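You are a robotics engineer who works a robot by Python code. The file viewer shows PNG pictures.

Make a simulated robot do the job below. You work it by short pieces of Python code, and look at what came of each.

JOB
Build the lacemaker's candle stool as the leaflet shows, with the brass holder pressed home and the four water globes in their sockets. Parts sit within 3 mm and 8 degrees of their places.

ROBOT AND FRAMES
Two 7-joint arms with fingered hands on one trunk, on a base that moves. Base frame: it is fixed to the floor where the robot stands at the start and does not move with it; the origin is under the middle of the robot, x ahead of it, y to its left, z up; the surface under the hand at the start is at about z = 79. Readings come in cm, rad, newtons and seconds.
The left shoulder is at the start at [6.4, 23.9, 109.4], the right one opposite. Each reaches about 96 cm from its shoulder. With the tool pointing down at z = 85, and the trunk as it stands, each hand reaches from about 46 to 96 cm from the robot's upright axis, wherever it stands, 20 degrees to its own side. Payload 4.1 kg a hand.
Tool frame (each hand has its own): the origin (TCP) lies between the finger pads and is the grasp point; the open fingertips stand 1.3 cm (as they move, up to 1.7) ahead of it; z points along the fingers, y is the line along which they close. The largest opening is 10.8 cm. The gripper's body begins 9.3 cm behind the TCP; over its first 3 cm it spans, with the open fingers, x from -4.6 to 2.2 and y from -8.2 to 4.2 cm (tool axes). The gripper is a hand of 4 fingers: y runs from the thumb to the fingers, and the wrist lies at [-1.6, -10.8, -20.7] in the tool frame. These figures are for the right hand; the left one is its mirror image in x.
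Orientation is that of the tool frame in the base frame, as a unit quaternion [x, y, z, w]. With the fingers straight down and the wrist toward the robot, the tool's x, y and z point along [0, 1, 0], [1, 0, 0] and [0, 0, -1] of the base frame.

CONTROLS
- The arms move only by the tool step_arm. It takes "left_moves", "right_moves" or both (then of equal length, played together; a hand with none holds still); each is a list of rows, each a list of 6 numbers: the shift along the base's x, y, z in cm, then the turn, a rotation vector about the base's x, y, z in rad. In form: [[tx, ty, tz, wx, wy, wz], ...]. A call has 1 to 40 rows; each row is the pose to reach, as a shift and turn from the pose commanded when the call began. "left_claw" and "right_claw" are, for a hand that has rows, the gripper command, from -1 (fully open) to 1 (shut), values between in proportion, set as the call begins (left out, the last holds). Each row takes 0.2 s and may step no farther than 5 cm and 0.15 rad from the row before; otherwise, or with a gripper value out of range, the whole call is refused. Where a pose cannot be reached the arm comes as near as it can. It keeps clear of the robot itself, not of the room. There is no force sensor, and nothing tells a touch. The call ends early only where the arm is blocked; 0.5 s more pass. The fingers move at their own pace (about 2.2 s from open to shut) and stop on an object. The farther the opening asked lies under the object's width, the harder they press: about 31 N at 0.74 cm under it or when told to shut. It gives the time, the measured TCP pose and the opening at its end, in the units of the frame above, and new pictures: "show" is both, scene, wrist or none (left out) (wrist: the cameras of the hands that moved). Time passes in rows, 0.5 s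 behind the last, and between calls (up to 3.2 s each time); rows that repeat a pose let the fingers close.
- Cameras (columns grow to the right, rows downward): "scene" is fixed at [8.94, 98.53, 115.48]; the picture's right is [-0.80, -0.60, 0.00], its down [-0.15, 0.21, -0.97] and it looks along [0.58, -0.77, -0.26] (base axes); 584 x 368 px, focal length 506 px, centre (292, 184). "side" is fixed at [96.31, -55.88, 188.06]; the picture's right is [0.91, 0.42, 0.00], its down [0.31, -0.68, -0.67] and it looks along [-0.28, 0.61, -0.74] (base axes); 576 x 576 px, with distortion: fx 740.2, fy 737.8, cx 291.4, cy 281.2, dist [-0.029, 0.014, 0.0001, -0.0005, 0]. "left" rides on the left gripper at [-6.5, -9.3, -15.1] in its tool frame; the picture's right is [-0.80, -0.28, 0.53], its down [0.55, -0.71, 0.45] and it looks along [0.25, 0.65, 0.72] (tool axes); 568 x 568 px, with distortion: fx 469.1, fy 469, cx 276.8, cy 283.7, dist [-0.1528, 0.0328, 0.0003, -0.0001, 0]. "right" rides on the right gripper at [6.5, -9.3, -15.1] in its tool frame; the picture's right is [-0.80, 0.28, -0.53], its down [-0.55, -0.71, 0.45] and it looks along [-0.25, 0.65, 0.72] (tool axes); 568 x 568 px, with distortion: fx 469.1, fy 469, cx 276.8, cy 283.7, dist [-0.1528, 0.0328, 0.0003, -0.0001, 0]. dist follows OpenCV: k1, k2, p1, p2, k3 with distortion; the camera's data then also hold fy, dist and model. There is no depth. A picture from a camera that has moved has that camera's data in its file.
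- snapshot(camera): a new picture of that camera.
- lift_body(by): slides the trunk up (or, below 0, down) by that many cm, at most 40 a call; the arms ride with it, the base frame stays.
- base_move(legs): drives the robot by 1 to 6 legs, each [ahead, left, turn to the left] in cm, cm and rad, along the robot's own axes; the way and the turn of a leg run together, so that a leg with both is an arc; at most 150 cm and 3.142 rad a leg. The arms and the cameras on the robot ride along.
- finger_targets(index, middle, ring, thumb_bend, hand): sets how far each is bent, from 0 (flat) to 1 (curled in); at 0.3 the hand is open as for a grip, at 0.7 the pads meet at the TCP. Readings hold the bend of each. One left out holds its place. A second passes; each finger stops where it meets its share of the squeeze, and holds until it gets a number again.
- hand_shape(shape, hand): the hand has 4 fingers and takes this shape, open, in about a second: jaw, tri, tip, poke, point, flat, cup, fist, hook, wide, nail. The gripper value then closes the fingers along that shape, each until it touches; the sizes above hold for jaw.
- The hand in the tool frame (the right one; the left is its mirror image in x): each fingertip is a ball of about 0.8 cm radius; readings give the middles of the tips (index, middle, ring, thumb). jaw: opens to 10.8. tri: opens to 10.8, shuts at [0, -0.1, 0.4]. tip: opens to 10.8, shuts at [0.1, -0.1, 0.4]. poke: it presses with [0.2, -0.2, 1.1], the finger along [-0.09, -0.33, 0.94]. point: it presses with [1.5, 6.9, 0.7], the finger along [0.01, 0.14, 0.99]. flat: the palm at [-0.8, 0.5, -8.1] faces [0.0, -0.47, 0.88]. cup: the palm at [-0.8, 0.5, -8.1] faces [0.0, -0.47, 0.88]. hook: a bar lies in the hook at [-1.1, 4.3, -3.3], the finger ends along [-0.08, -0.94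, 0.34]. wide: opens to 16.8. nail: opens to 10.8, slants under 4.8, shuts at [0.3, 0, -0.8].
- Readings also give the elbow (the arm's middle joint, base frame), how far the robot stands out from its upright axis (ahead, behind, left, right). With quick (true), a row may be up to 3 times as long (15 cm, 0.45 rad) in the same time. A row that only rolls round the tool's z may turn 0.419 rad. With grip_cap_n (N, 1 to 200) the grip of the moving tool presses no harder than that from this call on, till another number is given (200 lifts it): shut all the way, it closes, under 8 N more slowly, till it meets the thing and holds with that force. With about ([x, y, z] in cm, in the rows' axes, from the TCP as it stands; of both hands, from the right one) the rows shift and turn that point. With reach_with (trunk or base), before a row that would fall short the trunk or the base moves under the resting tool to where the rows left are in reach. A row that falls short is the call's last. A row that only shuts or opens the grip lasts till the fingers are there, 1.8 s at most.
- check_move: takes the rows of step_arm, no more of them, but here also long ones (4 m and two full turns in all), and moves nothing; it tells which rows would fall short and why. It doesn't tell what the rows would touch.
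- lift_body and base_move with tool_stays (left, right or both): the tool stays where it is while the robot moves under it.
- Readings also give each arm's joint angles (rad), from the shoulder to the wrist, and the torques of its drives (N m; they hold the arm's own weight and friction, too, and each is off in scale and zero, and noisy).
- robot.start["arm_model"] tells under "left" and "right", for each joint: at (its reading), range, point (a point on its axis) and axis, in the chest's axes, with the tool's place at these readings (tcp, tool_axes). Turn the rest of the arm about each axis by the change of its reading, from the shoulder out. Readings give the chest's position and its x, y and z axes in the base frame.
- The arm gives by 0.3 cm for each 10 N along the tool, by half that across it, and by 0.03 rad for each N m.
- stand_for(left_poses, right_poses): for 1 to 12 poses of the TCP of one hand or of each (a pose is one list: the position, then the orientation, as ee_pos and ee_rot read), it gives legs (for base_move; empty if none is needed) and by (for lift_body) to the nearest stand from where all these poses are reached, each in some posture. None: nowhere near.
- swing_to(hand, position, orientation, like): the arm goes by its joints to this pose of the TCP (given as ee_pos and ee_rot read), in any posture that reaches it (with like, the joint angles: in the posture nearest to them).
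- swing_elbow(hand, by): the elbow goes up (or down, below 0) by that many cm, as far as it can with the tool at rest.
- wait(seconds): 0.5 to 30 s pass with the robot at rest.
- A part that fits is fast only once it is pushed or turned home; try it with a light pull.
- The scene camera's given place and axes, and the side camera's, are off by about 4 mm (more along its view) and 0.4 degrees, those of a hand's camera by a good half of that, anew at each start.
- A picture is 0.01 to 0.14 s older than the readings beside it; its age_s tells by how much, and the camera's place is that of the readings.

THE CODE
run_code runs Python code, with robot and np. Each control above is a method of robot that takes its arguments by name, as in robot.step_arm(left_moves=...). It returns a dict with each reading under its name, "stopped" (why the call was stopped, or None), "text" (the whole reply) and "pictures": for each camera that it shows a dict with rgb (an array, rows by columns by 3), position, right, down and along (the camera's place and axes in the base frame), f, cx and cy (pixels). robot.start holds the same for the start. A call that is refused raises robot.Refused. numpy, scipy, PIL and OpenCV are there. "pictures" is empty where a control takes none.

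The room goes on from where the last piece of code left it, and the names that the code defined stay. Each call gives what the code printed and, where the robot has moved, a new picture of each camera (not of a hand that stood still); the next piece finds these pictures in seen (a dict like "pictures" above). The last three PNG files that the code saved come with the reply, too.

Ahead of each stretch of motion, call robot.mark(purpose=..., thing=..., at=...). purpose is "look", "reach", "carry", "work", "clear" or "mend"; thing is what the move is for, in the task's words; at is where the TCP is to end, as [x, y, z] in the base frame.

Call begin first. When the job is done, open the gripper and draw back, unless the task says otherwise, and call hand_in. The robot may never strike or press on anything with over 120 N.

Request:
begin()

```text
The code runs in /workdir/runs/start0.
t: 0.0
left_ee_pos: [41.82, 53.0, 102.21]
left_ee_rot: [0.707, 0.708, -0.001, -0.001]
left_finger_gap: 10.77
left_shape: jaw
left_bend: [0.3, 0.3, 0.3, 0.3]
left_fingertips: [[-1.01, 6.02, 0.38], [0.99, 6.22, 0.37], [2.75, 6.15, -0.04], [0.7, -6.15, 0.2]]
left_joint angles: [-0.295, 1.346, 0.848, 2.307, 1.461, -1.56, 0.499]
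left_joint torques: [5.54, 19.06, 8.14, -0.49, -0.96, 0.82, -0.05]
left_elbow: [3.52, 61.86, 103.16]
right_ee_pos: [58.79, 2.88, 104.39]
right_ee_rot: [0.707, 0.707, -0.001, 0.0]
right_finger_gap: 10.79
right_shape: jaw
right_bend: [0.3, 0.3, 0.3, 0.3]
right_fingertips: [[0.89, 6.14, 0.44], [-1.05, 6.18, 0.44], [-2.81, 6.17, 0.04], [-0.71, -6.15, 0.23]]
right_joint angles: [1.772, 0.689, -1.171, 1.693, -1.892, 1.592, -1.778]
right_joint torques: [23.29, 9.34, 9.46, -4.17, -0.17, -0.34, -0.02]
right_elbow: [44.77, -31.65, 123.59]
trunk travel left (down, up): [-60.0, 34.0]
robot x, y, heading: [-0.16, -0.09, 0.001]
stands out: [66.9, 28.9, 69.2, 38.0]
chest position: [0.35, 0.26, 109.33]
chest axes: [[1.0, 0.0, -0.0031], [0.0, 1.0, -0.002], [0.0031, 0.002, 1.0]]
at 0 s; pictures: scene, right, left, side
```

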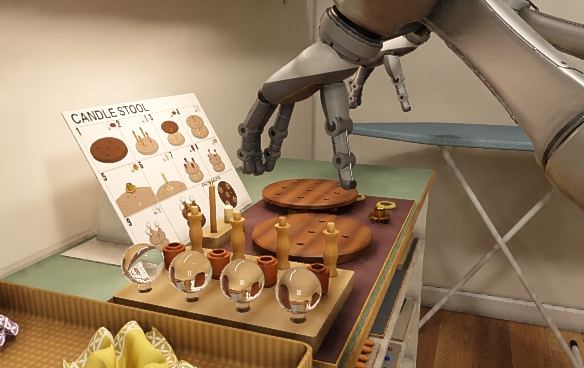

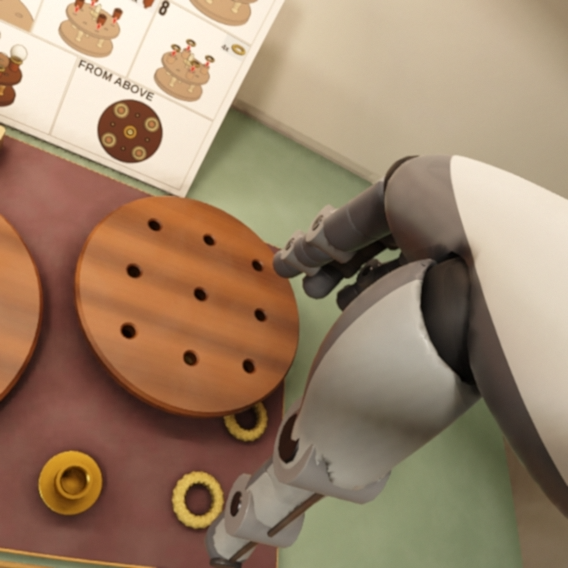

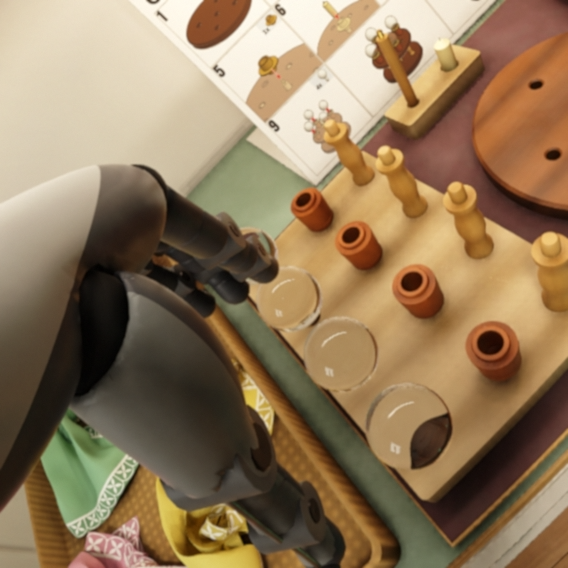

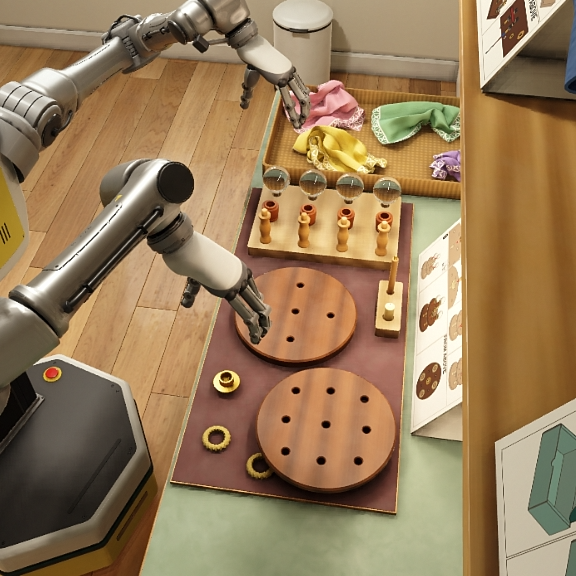

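```python
from PIL import Image
import cv2, json
S=robot.start
print(S.keys())
P=S['pictures']
for k,v in P.items():
    print(k,{a:(b if a!='rgb' else b.shape) for a,b in v.items()})
def crop(p,box,scale,name):
    im=Image.fromarray(p['rgb']).crop(box)
    im=im.resize((int(im.width*scale),int(im.height*scale)),Image.LANCZOS)
    im.save(name)
crop(P['scene'],(50,80,270,270),5,'a.png')
crop(P['right'],(0,0,300,200),4,'b.png')
crop(P['left'],(120,0,520,200),3,'c.png')
print(S['arm_model'])
```

```text
dict_keys(['stopped', 'text', 't', 'left_ee_pos', 'left_ee_rot', 'left_finger_gap', 'left_shape', 'left_bend', 'left_fingertips', 'left_joint angles', 'left_joint torques', 'left_elbow', 'right_ee_pos', 'right_ee_rot', 'right_finger_gap', 'right_shape', 'right_bend', 'right_fingertips', 'right_joint angles', 'right_joint torques', 'right_elbow', 'trunk travel left (down, up)', 'robot x, y, heading', 'stands out', 'chest position', 'chest axes', 'pictures', 'arm_model'])
scene {'position': array([  8.94,  98.53, 115.48]), 'right': array([-0.8017, -0.5977,  0.    ]), 'down': array([-0.1533,  0.2057, -0.9665]), 'along': array([ 0.5777, -0.7749, -0.2566]), 'f': 505.5, 'cx': 292.0, 'cy': 184.0, 'age_s': 0.097, 'rgb': (368, 584, 3)}
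right {'position': array([ 49.43,   9.56, 119.47]), 'right': array([ 0.2835, -0.797 ,  0.5332]), 'down': array([-0.706 , -0.5498, -0.4465]), 'along': array([ 0.649 , -0.2498, -0.7186]), 'f': 469.1, 'cx': 276.8, 'cy': 283.7, 'fy': 469.0, 'dist': array([-1.528e-01,  3.280e-02,  3.000e-04, -1.000e-04,  0.000e+00]), 'model': 'radial', 'age_s': 0.043, 'rgb': (568, 568, 3)}
left {'position': array([ 32.48,  46.51, 117.26]), 'right': array([-0.2815, -0.7983, -0.5325]), 'down': array([-0.7065,  0.5479, -0.448 ]), 'along': array([ 0.6494,  0.2501, -0.7182]), 'f': 469.1, 'cx': 276.8, 'cy': 283.7, 'fy': 469.0, 'dist': array([-1.528e-01,  3.280e-02,  3.000e-04, -1.000e-04,  0.000e+00]), 'model': 'radial', 'age_s': 0.042, 'rgb': (568, 568, 3)}
side {'position': array([ 96.31, -55.88, 188.06]), 'right': array([0.9075, 0.42  , 0.    ]), 'down': array([ 0.3128, -0.6758, -0.6674]), 'along': array([-0.2803,  0.6057, -0.7447]), 'f': 740.2, 'cx': 291.4, 'cy': 281.2, 'fy': 737.8, 'dist': array([-0.029 ,  0.014 ,  0.0001, -0.0005,  0.    ]), 'model': 'radial', 'age_s': 0.085, 'rgb': (576, 576, 3)}
{'left': {'at': [-0.29461, 1.34547, 0.84771, 2.30767, 1.46067, -1.5612, 0.49847], 'range': [[-1.15192, 2.96706], [-0.40143, 2.56563], [-2.56563, 2.56563], [0.03491, 2.51327], [-2.86234, 2.86234], [-2.00713, 2.00713], [-3.00197, 3.00197]], 'point': [[6.66, 16.35, 0.08], [6.03, 23.68, 0.19], [4.36, 34.81, -2.13], [3.06, 61.5, -5.87], [11.91, 59.19, 0.29], [30.2, 54.14, 13.94], [33.53, 54.16, 9.56]], 'axis': [[0.0009, -0.9548, -0.2974], [0.9578, 0.0864, -0.2743], [0.145, -0.9687, 0.2013], [0.5537, -0.0892, -0.8279], [-0.7047, 0.4796, -0.523], [-0.3801, -0.8775, -0.2925], [-0.6059, -0.0027, 0.7955]], 'slides': [False, False, False, False, False, False, False], 'tcp': [41.13, 52.59, -6.71], 'tool_axes':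 [[-0.0002, 1.0, 0.0032], [1.0, 0.0002, 0.0052], [0.0052, 0.0032, -1.0]]}, 'right': {'at': [1.77221, 0.68888, -1.17181, 1.69314, -1.89281, 1.59139, -1.77867], 'range': [[-1.15192, 2.96706], [-0.40143, 2.56563], [-2.56563, 2.56563], [0.03491, 2.51327], [-2.86234, 2.86234], [-2.00713, 2.00713], [-3.00197, 3.00197]], 'point': [[6.66, -16.78, 0.02], [8.78, -23.37, 2.5], [19.19, -26.91, 5.85], [44.3, -32.18, 14.22], [48.83, -22.45, 16.72], [47.16, 0.86, 16.1], [50.5, 0.87, 11.73]], 'axis': [[-0.0009, -0.9559, 0.2936], [0.2029, -0.2877, -0.936], [0.9058, -0.3081, 0.291], [-0.3315, -0.0872, 0.9394], [0.1515, 0.9779, 0.1443], [-0.7784, 0.208, -0.5923], [0.6059, 0.0024, -0.7955]], 'slides': [False, False, False, False, False, False, False], 'tcp': [58.09, 2.54, -4.53], 'tool_axes': [[-0.0001, 1.0, 0.0029], [1.0, 0.0001, 0.0052], [0.0052, 0.0029, -1.0]]}}
at 0 s; pictures: a.png, b.png, c.png
```

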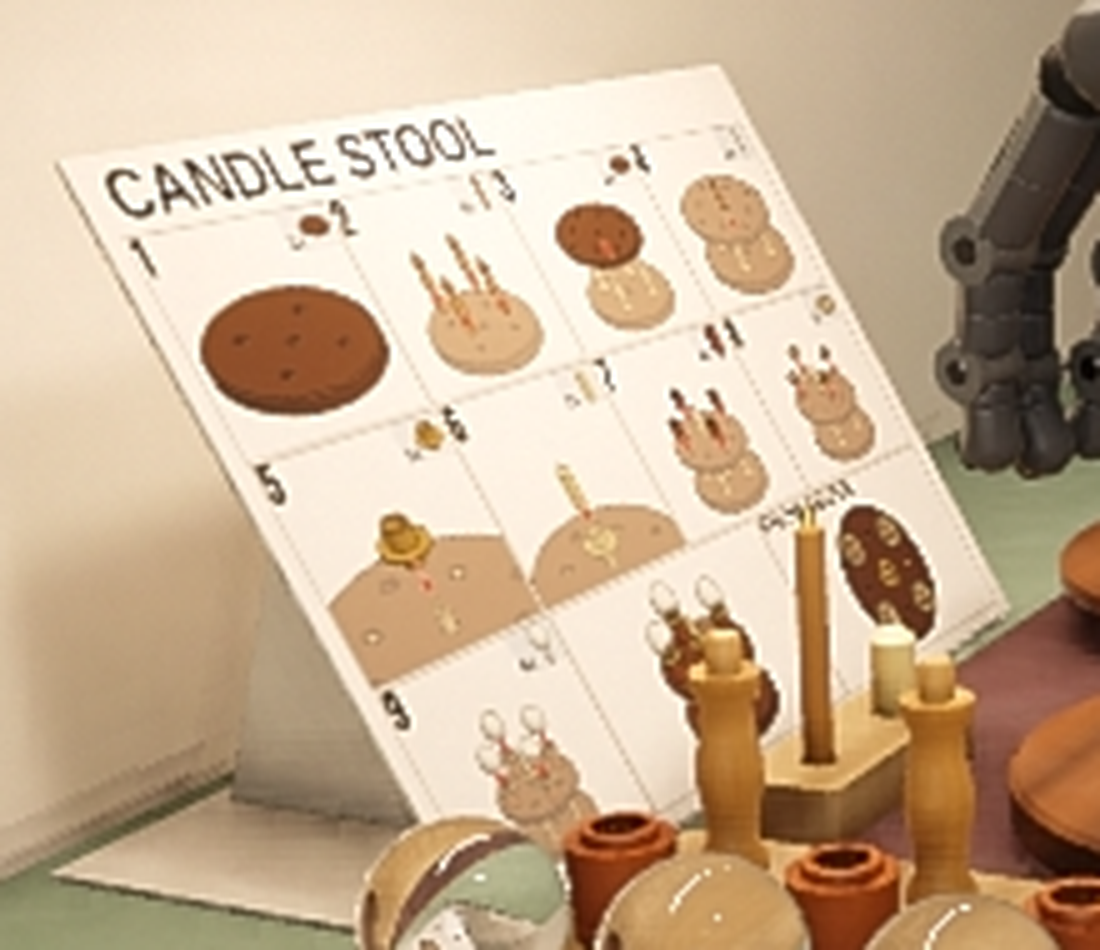

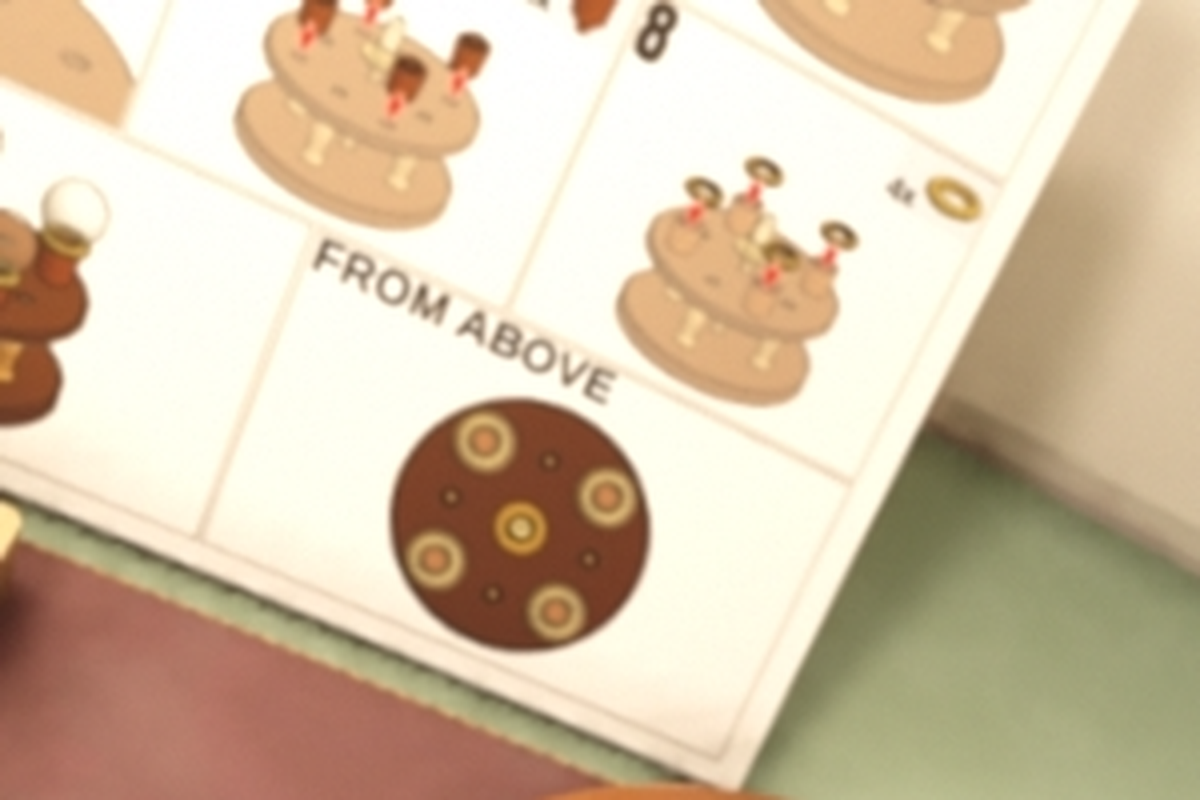

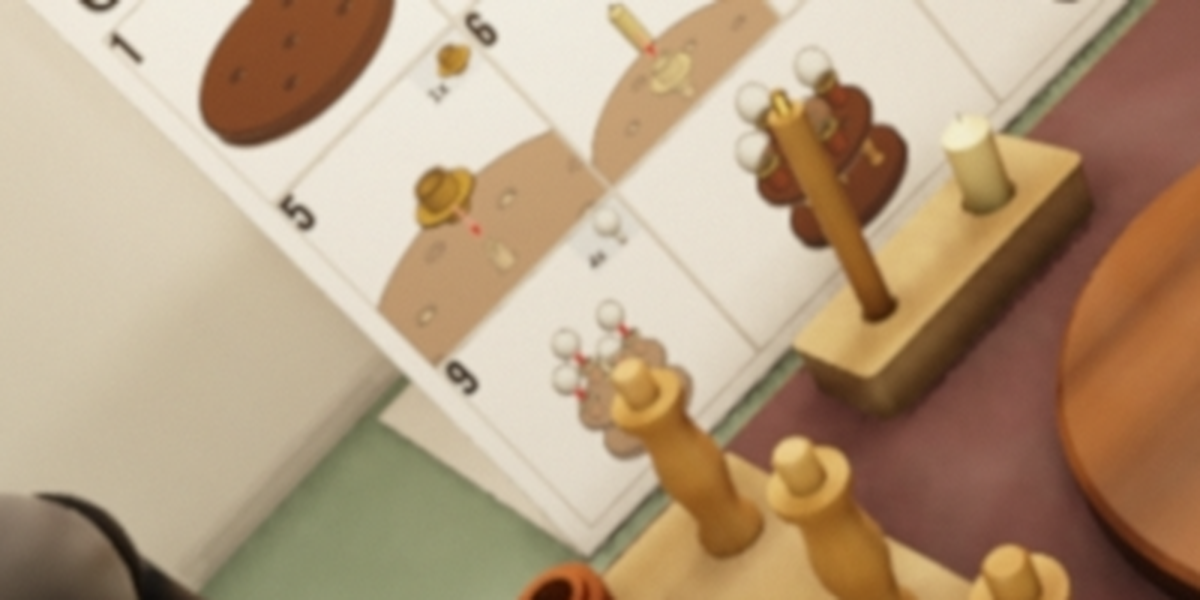

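```python
crop(P['side'],(160,330,420,530),4.5,'a.png')
crop(P['side'],(220,150,440,370),5,'b.png')
crop(P['scene'],(100,160,420,350),4,'c.png')
```

```text
at 0 s; pictures: a.png, b.png, c.png
```

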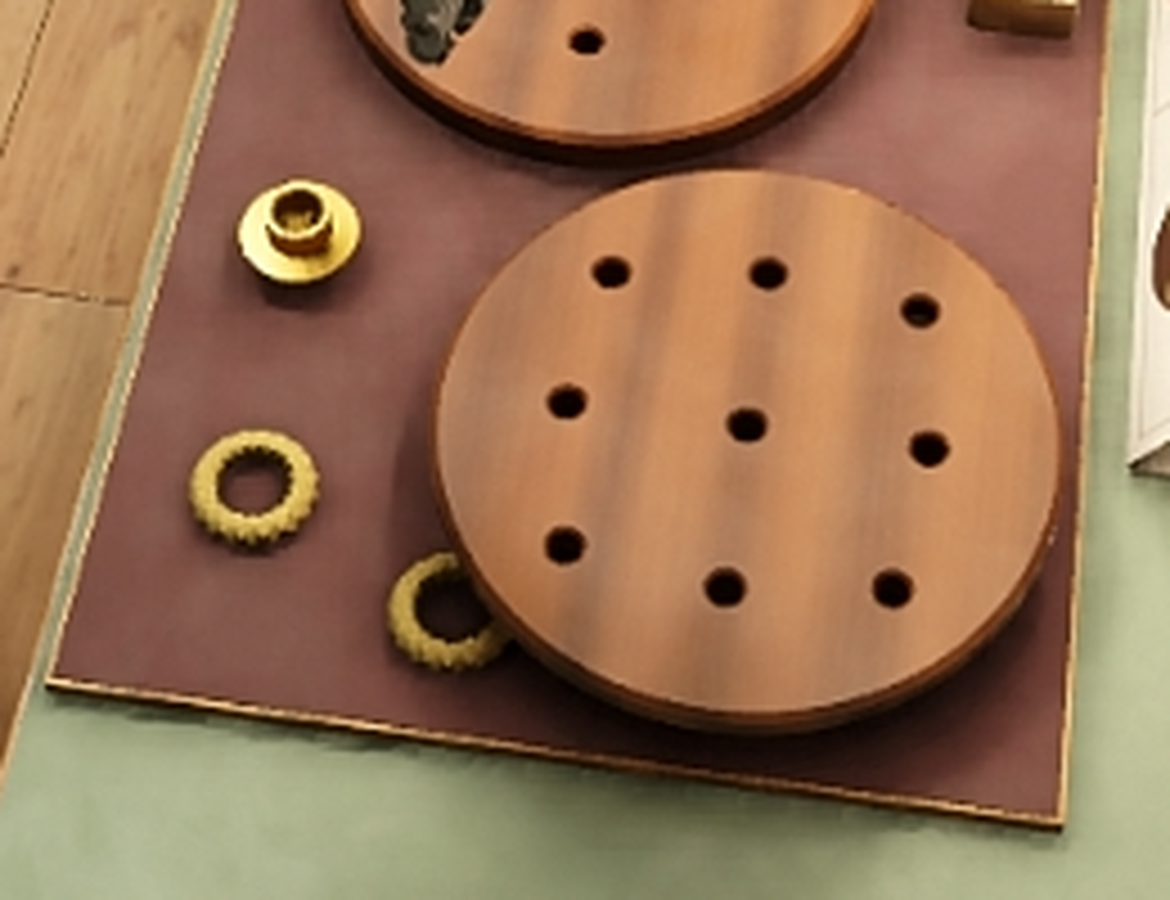

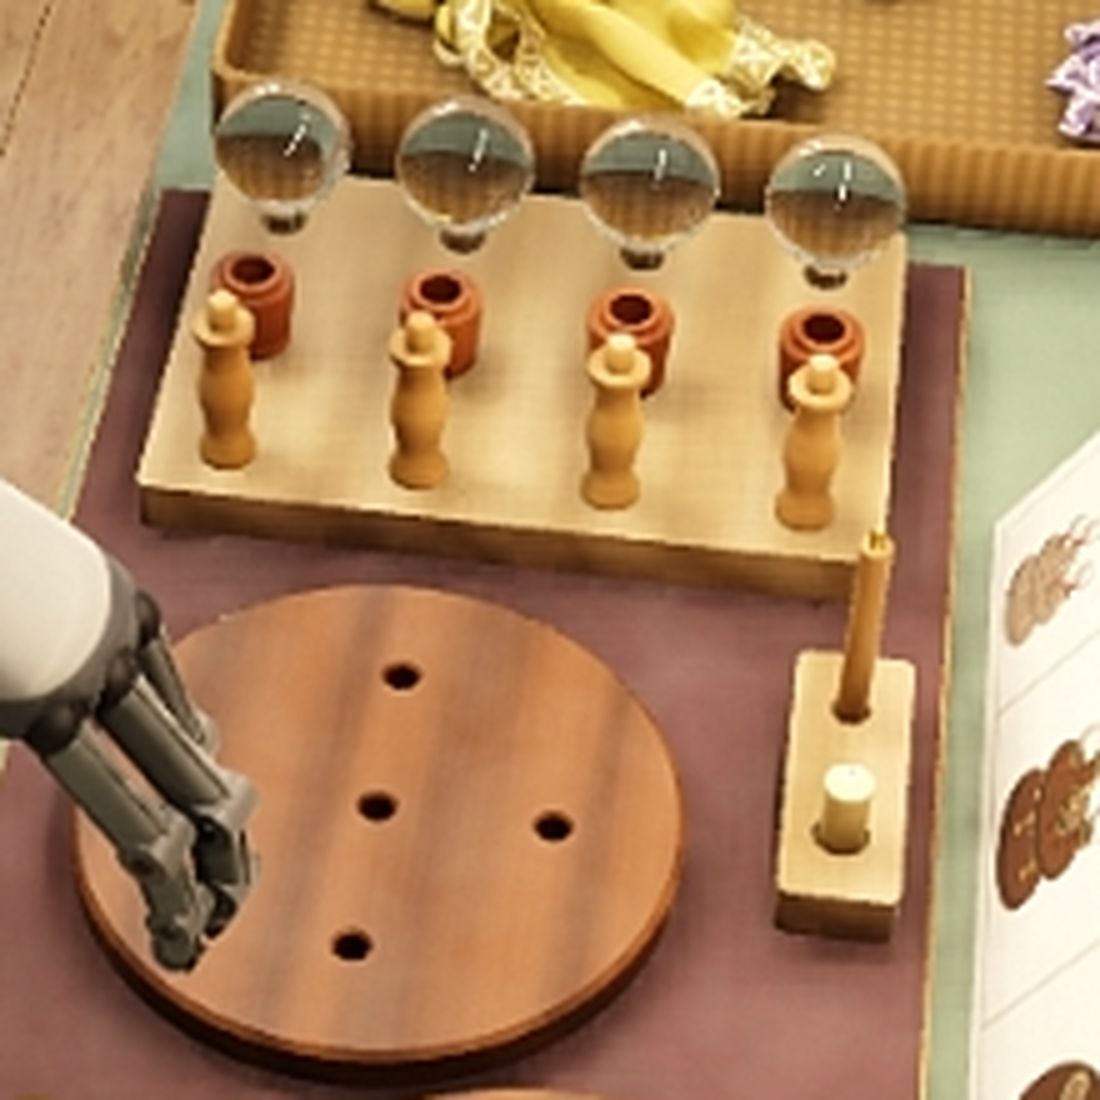

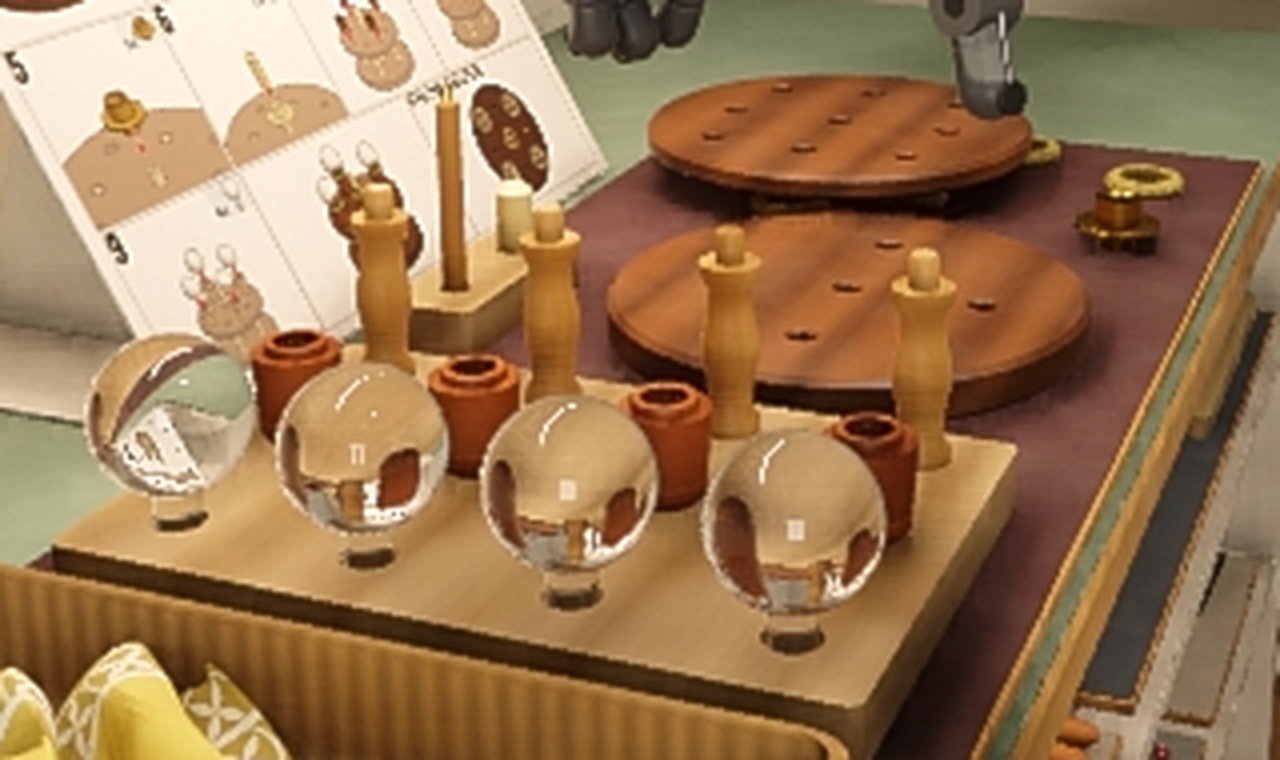

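```python
from scipy.spatial.transform import Rotation as Rot
from scipy.optimize import least_squares
np.set_printoptions(precision=2,suppress=True,linewidth=160)
def camR(p): 
    R=np.array([p['right'],p['down'],p['along']],float)
    u,s,vt=np.linalg.svd(R); return u@vt
def camK(p): return np.array([[p['f'],0,p['cx']],[0,p.get('fy',p['f']),p['cy']],[0,0,1.]])
def camD(p): return np.array(p.get('dist',np.zeros(5)),float)
def proj(p,X):
    X=np.atleast_2d(np.array(X,float))
    Xc=(X-p['position'])@camR(p).T
    uv,_=cv2.projectPoints(Xc,np.zeros(3),np.zeros(3),camK(p),camD(p))
    return uv.reshape(-1,2)
def ray(p,uv):
    uv=np.array(uv,float).reshape(-1,1,2)
    n=cv2.undistortPointsIter(uv,camK(p),camD(p),None,None,(cv2.TERM_CRITERIA_COUNT|cv2.TERM_CRITERIA_EPS,50,1e-9)).reshape(-1,2)
    d=np.c_[n,np.ones(len(n))]@camR(p)
    return d/np.linalg.norm(d,axis=1,keepdims=True)
def onz(p,uv,z):
    d=ray(p,uv); t=(z-p['position'][2])/d[:,2]
    return p['position']+d*t[:,None]
def tri(obs):
    A=np.zeros((3,3));b=np.zeros(3)
    for p,uv in obs:
        d=ray(p,uv)[0];M=np.eye(3)-np.outer(d,d);A+=M;b+=M@p['position']
    X=np.linalg.solve(A,b)
    r=least_squares(lambda X:np.concatenate([proj(p,X)[0]-uv for p,uv in obs]),X)
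    return r.x,r.fun
def cropg(p,box,scale,name,pts=None,grid=10,img=None):
    # enlarged crop with pixel ticks (pixel centre convention)
    rgb=p['rgb'] if img is None else img
    x0,y0,x1,y1=box
    im=np.array(Image.fromarray(rgb).crop(box).resize((int((x1-x0)*scale),int((y1-y0)*scale)),Image.BICUBIC)).copy()
    def T(u,v): return (int(round((u-x0+.5)*scale-.5)),int(round((v-y0+.5)*scale-.5)))
    if grid:
        for u in range(int(np.ceil(x0/grid))*grid,x1,grid):
            a=T(u,y0)[0]; cv2.line(im,(a,0),(a,8),(0,255,255),1)
            if (u//grid)%2==0: cv2.putText(im,str(u),(a-12,20),0,0.4,(0,255,255),1)
        for v in range(int(np.ceil(y0/grid))*grid,y1,grid):
            a=T(x0,v)[1]; cv2.line(im,(0,a),(8,a),(0,255,255),1)
            if (v//grid)%2==0: cv2.putText(im,str(v),(10,a+4),0,0.4,(0,255,255),1)
    if pts is not None:
        for q in np.array(pts).reshape(-1,2):
            cv2.circle(im,T(*q),1,(0,255,0),-1)
    if name: Image.fromarray(im).save(name)
    return im
def darkblob(p,uv,r=7,frac=0.5):
    g=p['rgb'].astype(float)[...,0]
    u,v=int(round(uv[0])),int(round(uv[1]))
    w=g[v-r:v+r+1,u-r:u+r+1]
    bg=np.median(np.r_[w[0],w[-1],w[:,0],w[:,-1]]); mn=w.min()
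    m=np.clip((bg-w)/(bg-mn)-0.25,0,0.4)
    yy,xx=np.mgrid[v-r:v+r+1,u-r:u+r+1]
    return np.array([(m*xx).sum()/m.sum(),(m*yy).sum()/m.sum()])
side=P['side'];sc=P['scene'];R0=P['right'];L0=P['left']
ts=[(296,390),(330.5,390.5),(364.5,399),(286,419),(326,424),(366,429.5),(285.5,451),(321,460.5),(358,460.5)]
tr=[(128,331),(134,271),(154,224),(190,358),(200,294),(209,239),(249,366),(260,315),(257,265)]
for a,b in zip(ts,tr):
    a=darkblob(side,a);b=darkblob(R0,b,11)
    print(a,b,*tri([(side,a),(R0,b)]))
```

```text
[295.47 390.15] [127.85 330.66] [68.09  7.62 83.33] [ 2.23 -1.26  0.33  1.23]
[330.3  390.41] [133.3  270.68] [73.39 10.01 83.39] [ 2.   -1.48  0.36  1.27]
[363.94 398.74] [153.89 224.93] [79.1  10.87 83.39] [ 1.94 -1.69  0.41  1.43]
[285.5 419. ] [189.68 357.84] [68.98  1.83 83.3 ] [ 2.42 -1.09  0.36  1.37]
[325.56 424.04] [199.73 294.  ] [75.25  3.69 83.37] [ 2.25 -1.38  0.41  1.48]
[365.93 429.32] [208.37 239.99] [81.51  5.54 83.36] [ 2.03 -1.55  0.43  1.55]
[285.08 450.85] [248.19 365.65] [71.42 -3.5  83.33] [ 2.58 -1.02  0.42  1.58]
[320.69 460.21] [259.71 314.8 ] [77.13 -2.65 83.36] [ 2.33 -1.19  0.44  1.62]
[357.76 460.48] [256.6  265.63] [82.37 -0.25 83.36] [ 2.12 -1.37  0.45  1.65]
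at 0 s; pictures: none, as the robot has not moved
```

```python
cropg(L0,(280,100,568,400),4,'a.png');
cropg(L0,(230,200,540,500),4,'b.png');
cropg(L0,(360,0,568,230),5,'c.png');
```

```text
at 0 s; pictures: a.png, b.png, c.png
```

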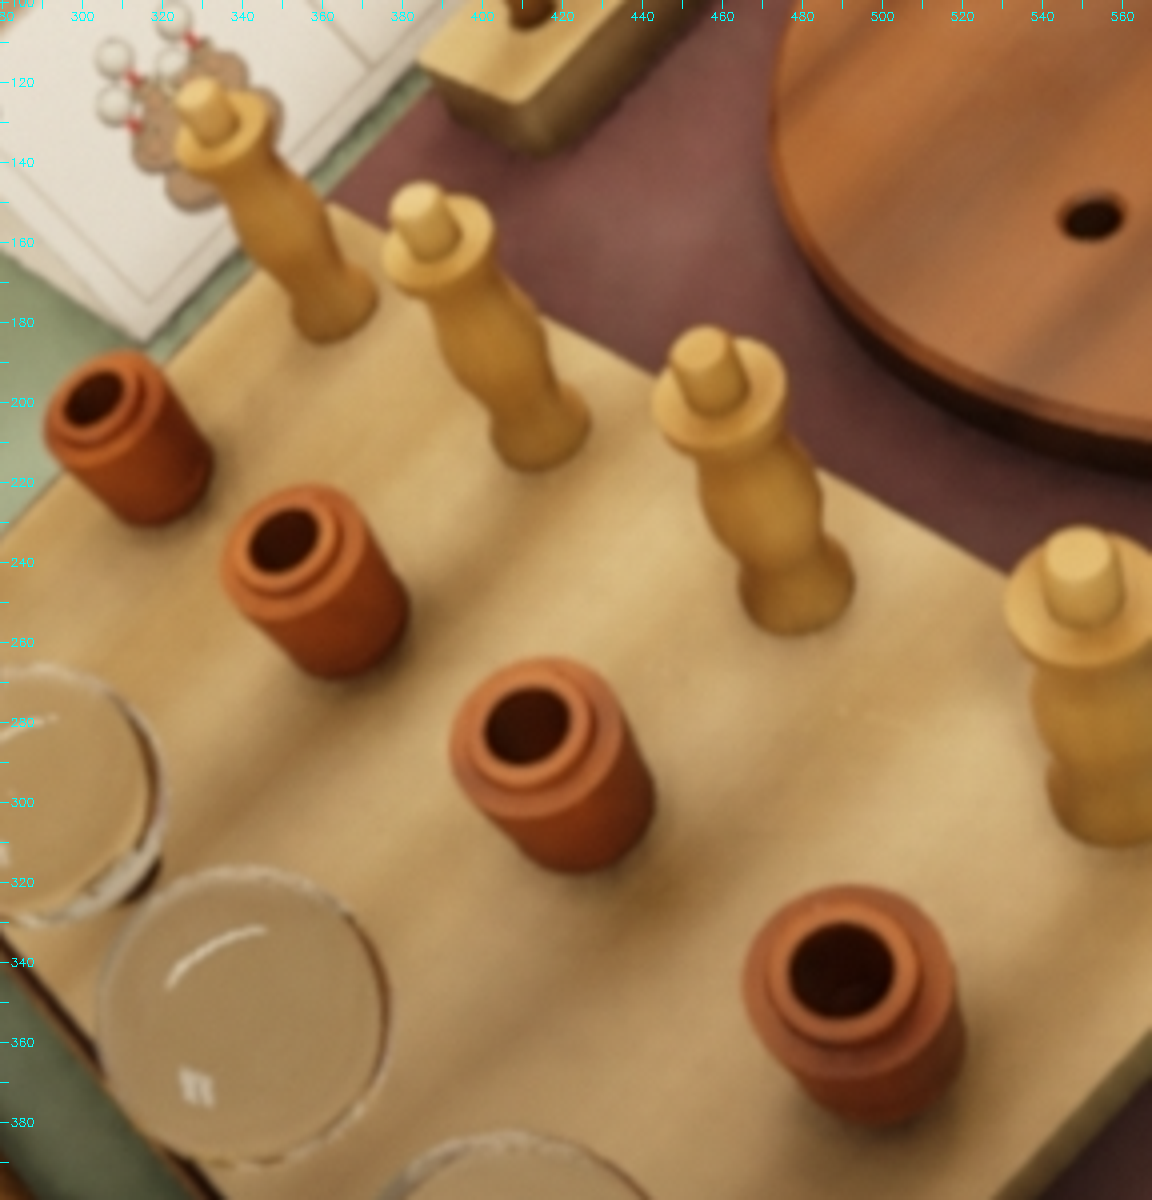

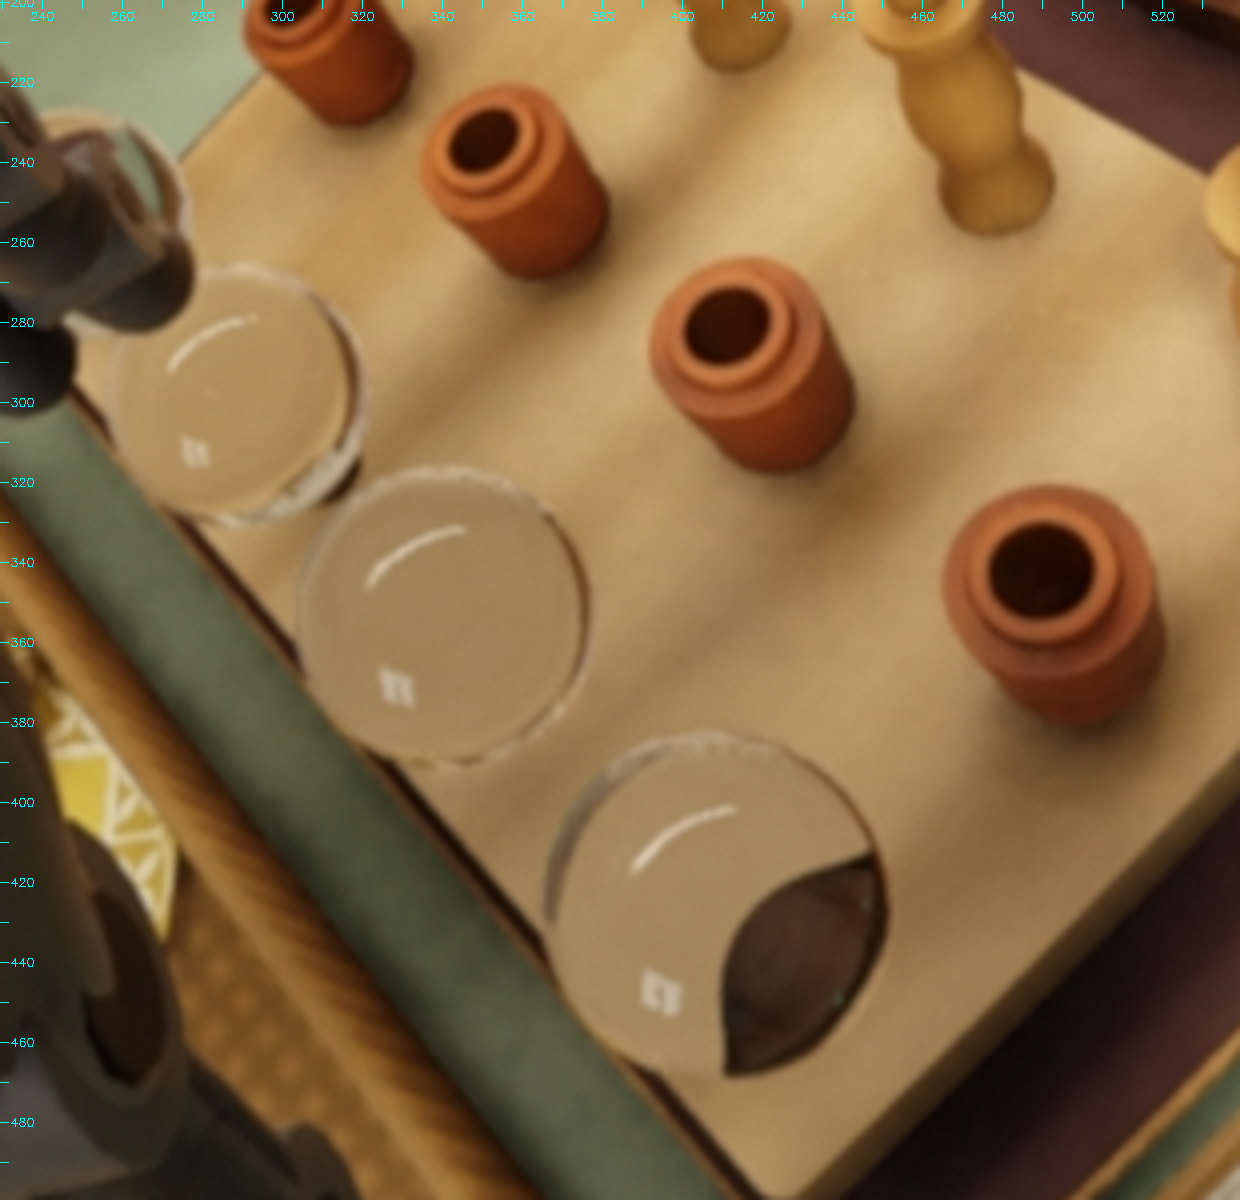

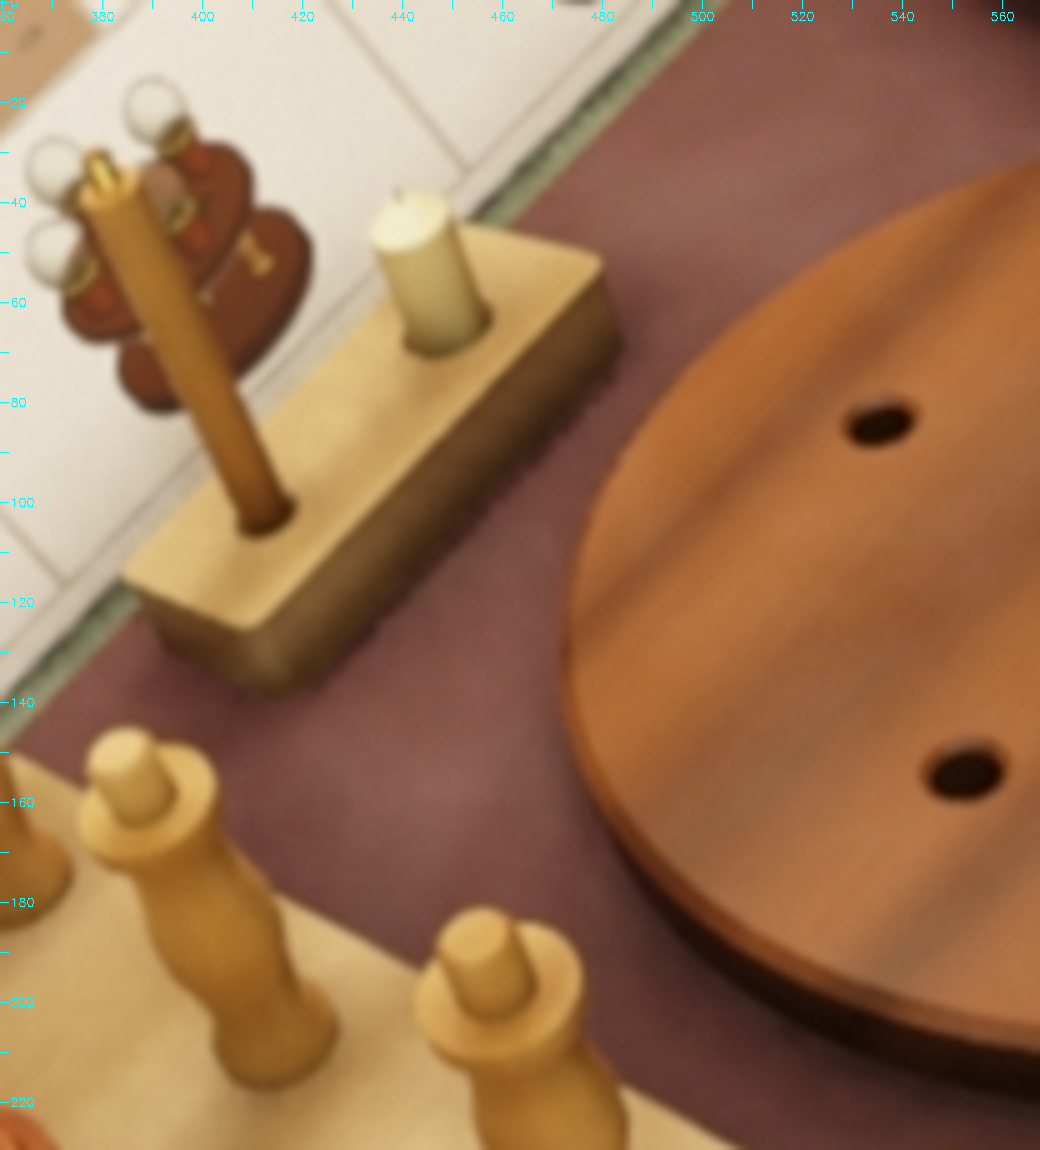

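```python
cropg(side,(240,160,420,345),6,'a.png');
cropg(sc,(110,175,400,340),5,'b.png');
cropg(R0,(0,180,320,568),3,'c.png');
```

```text
at 0 s; pictures: a.png, b.png, c.png
```

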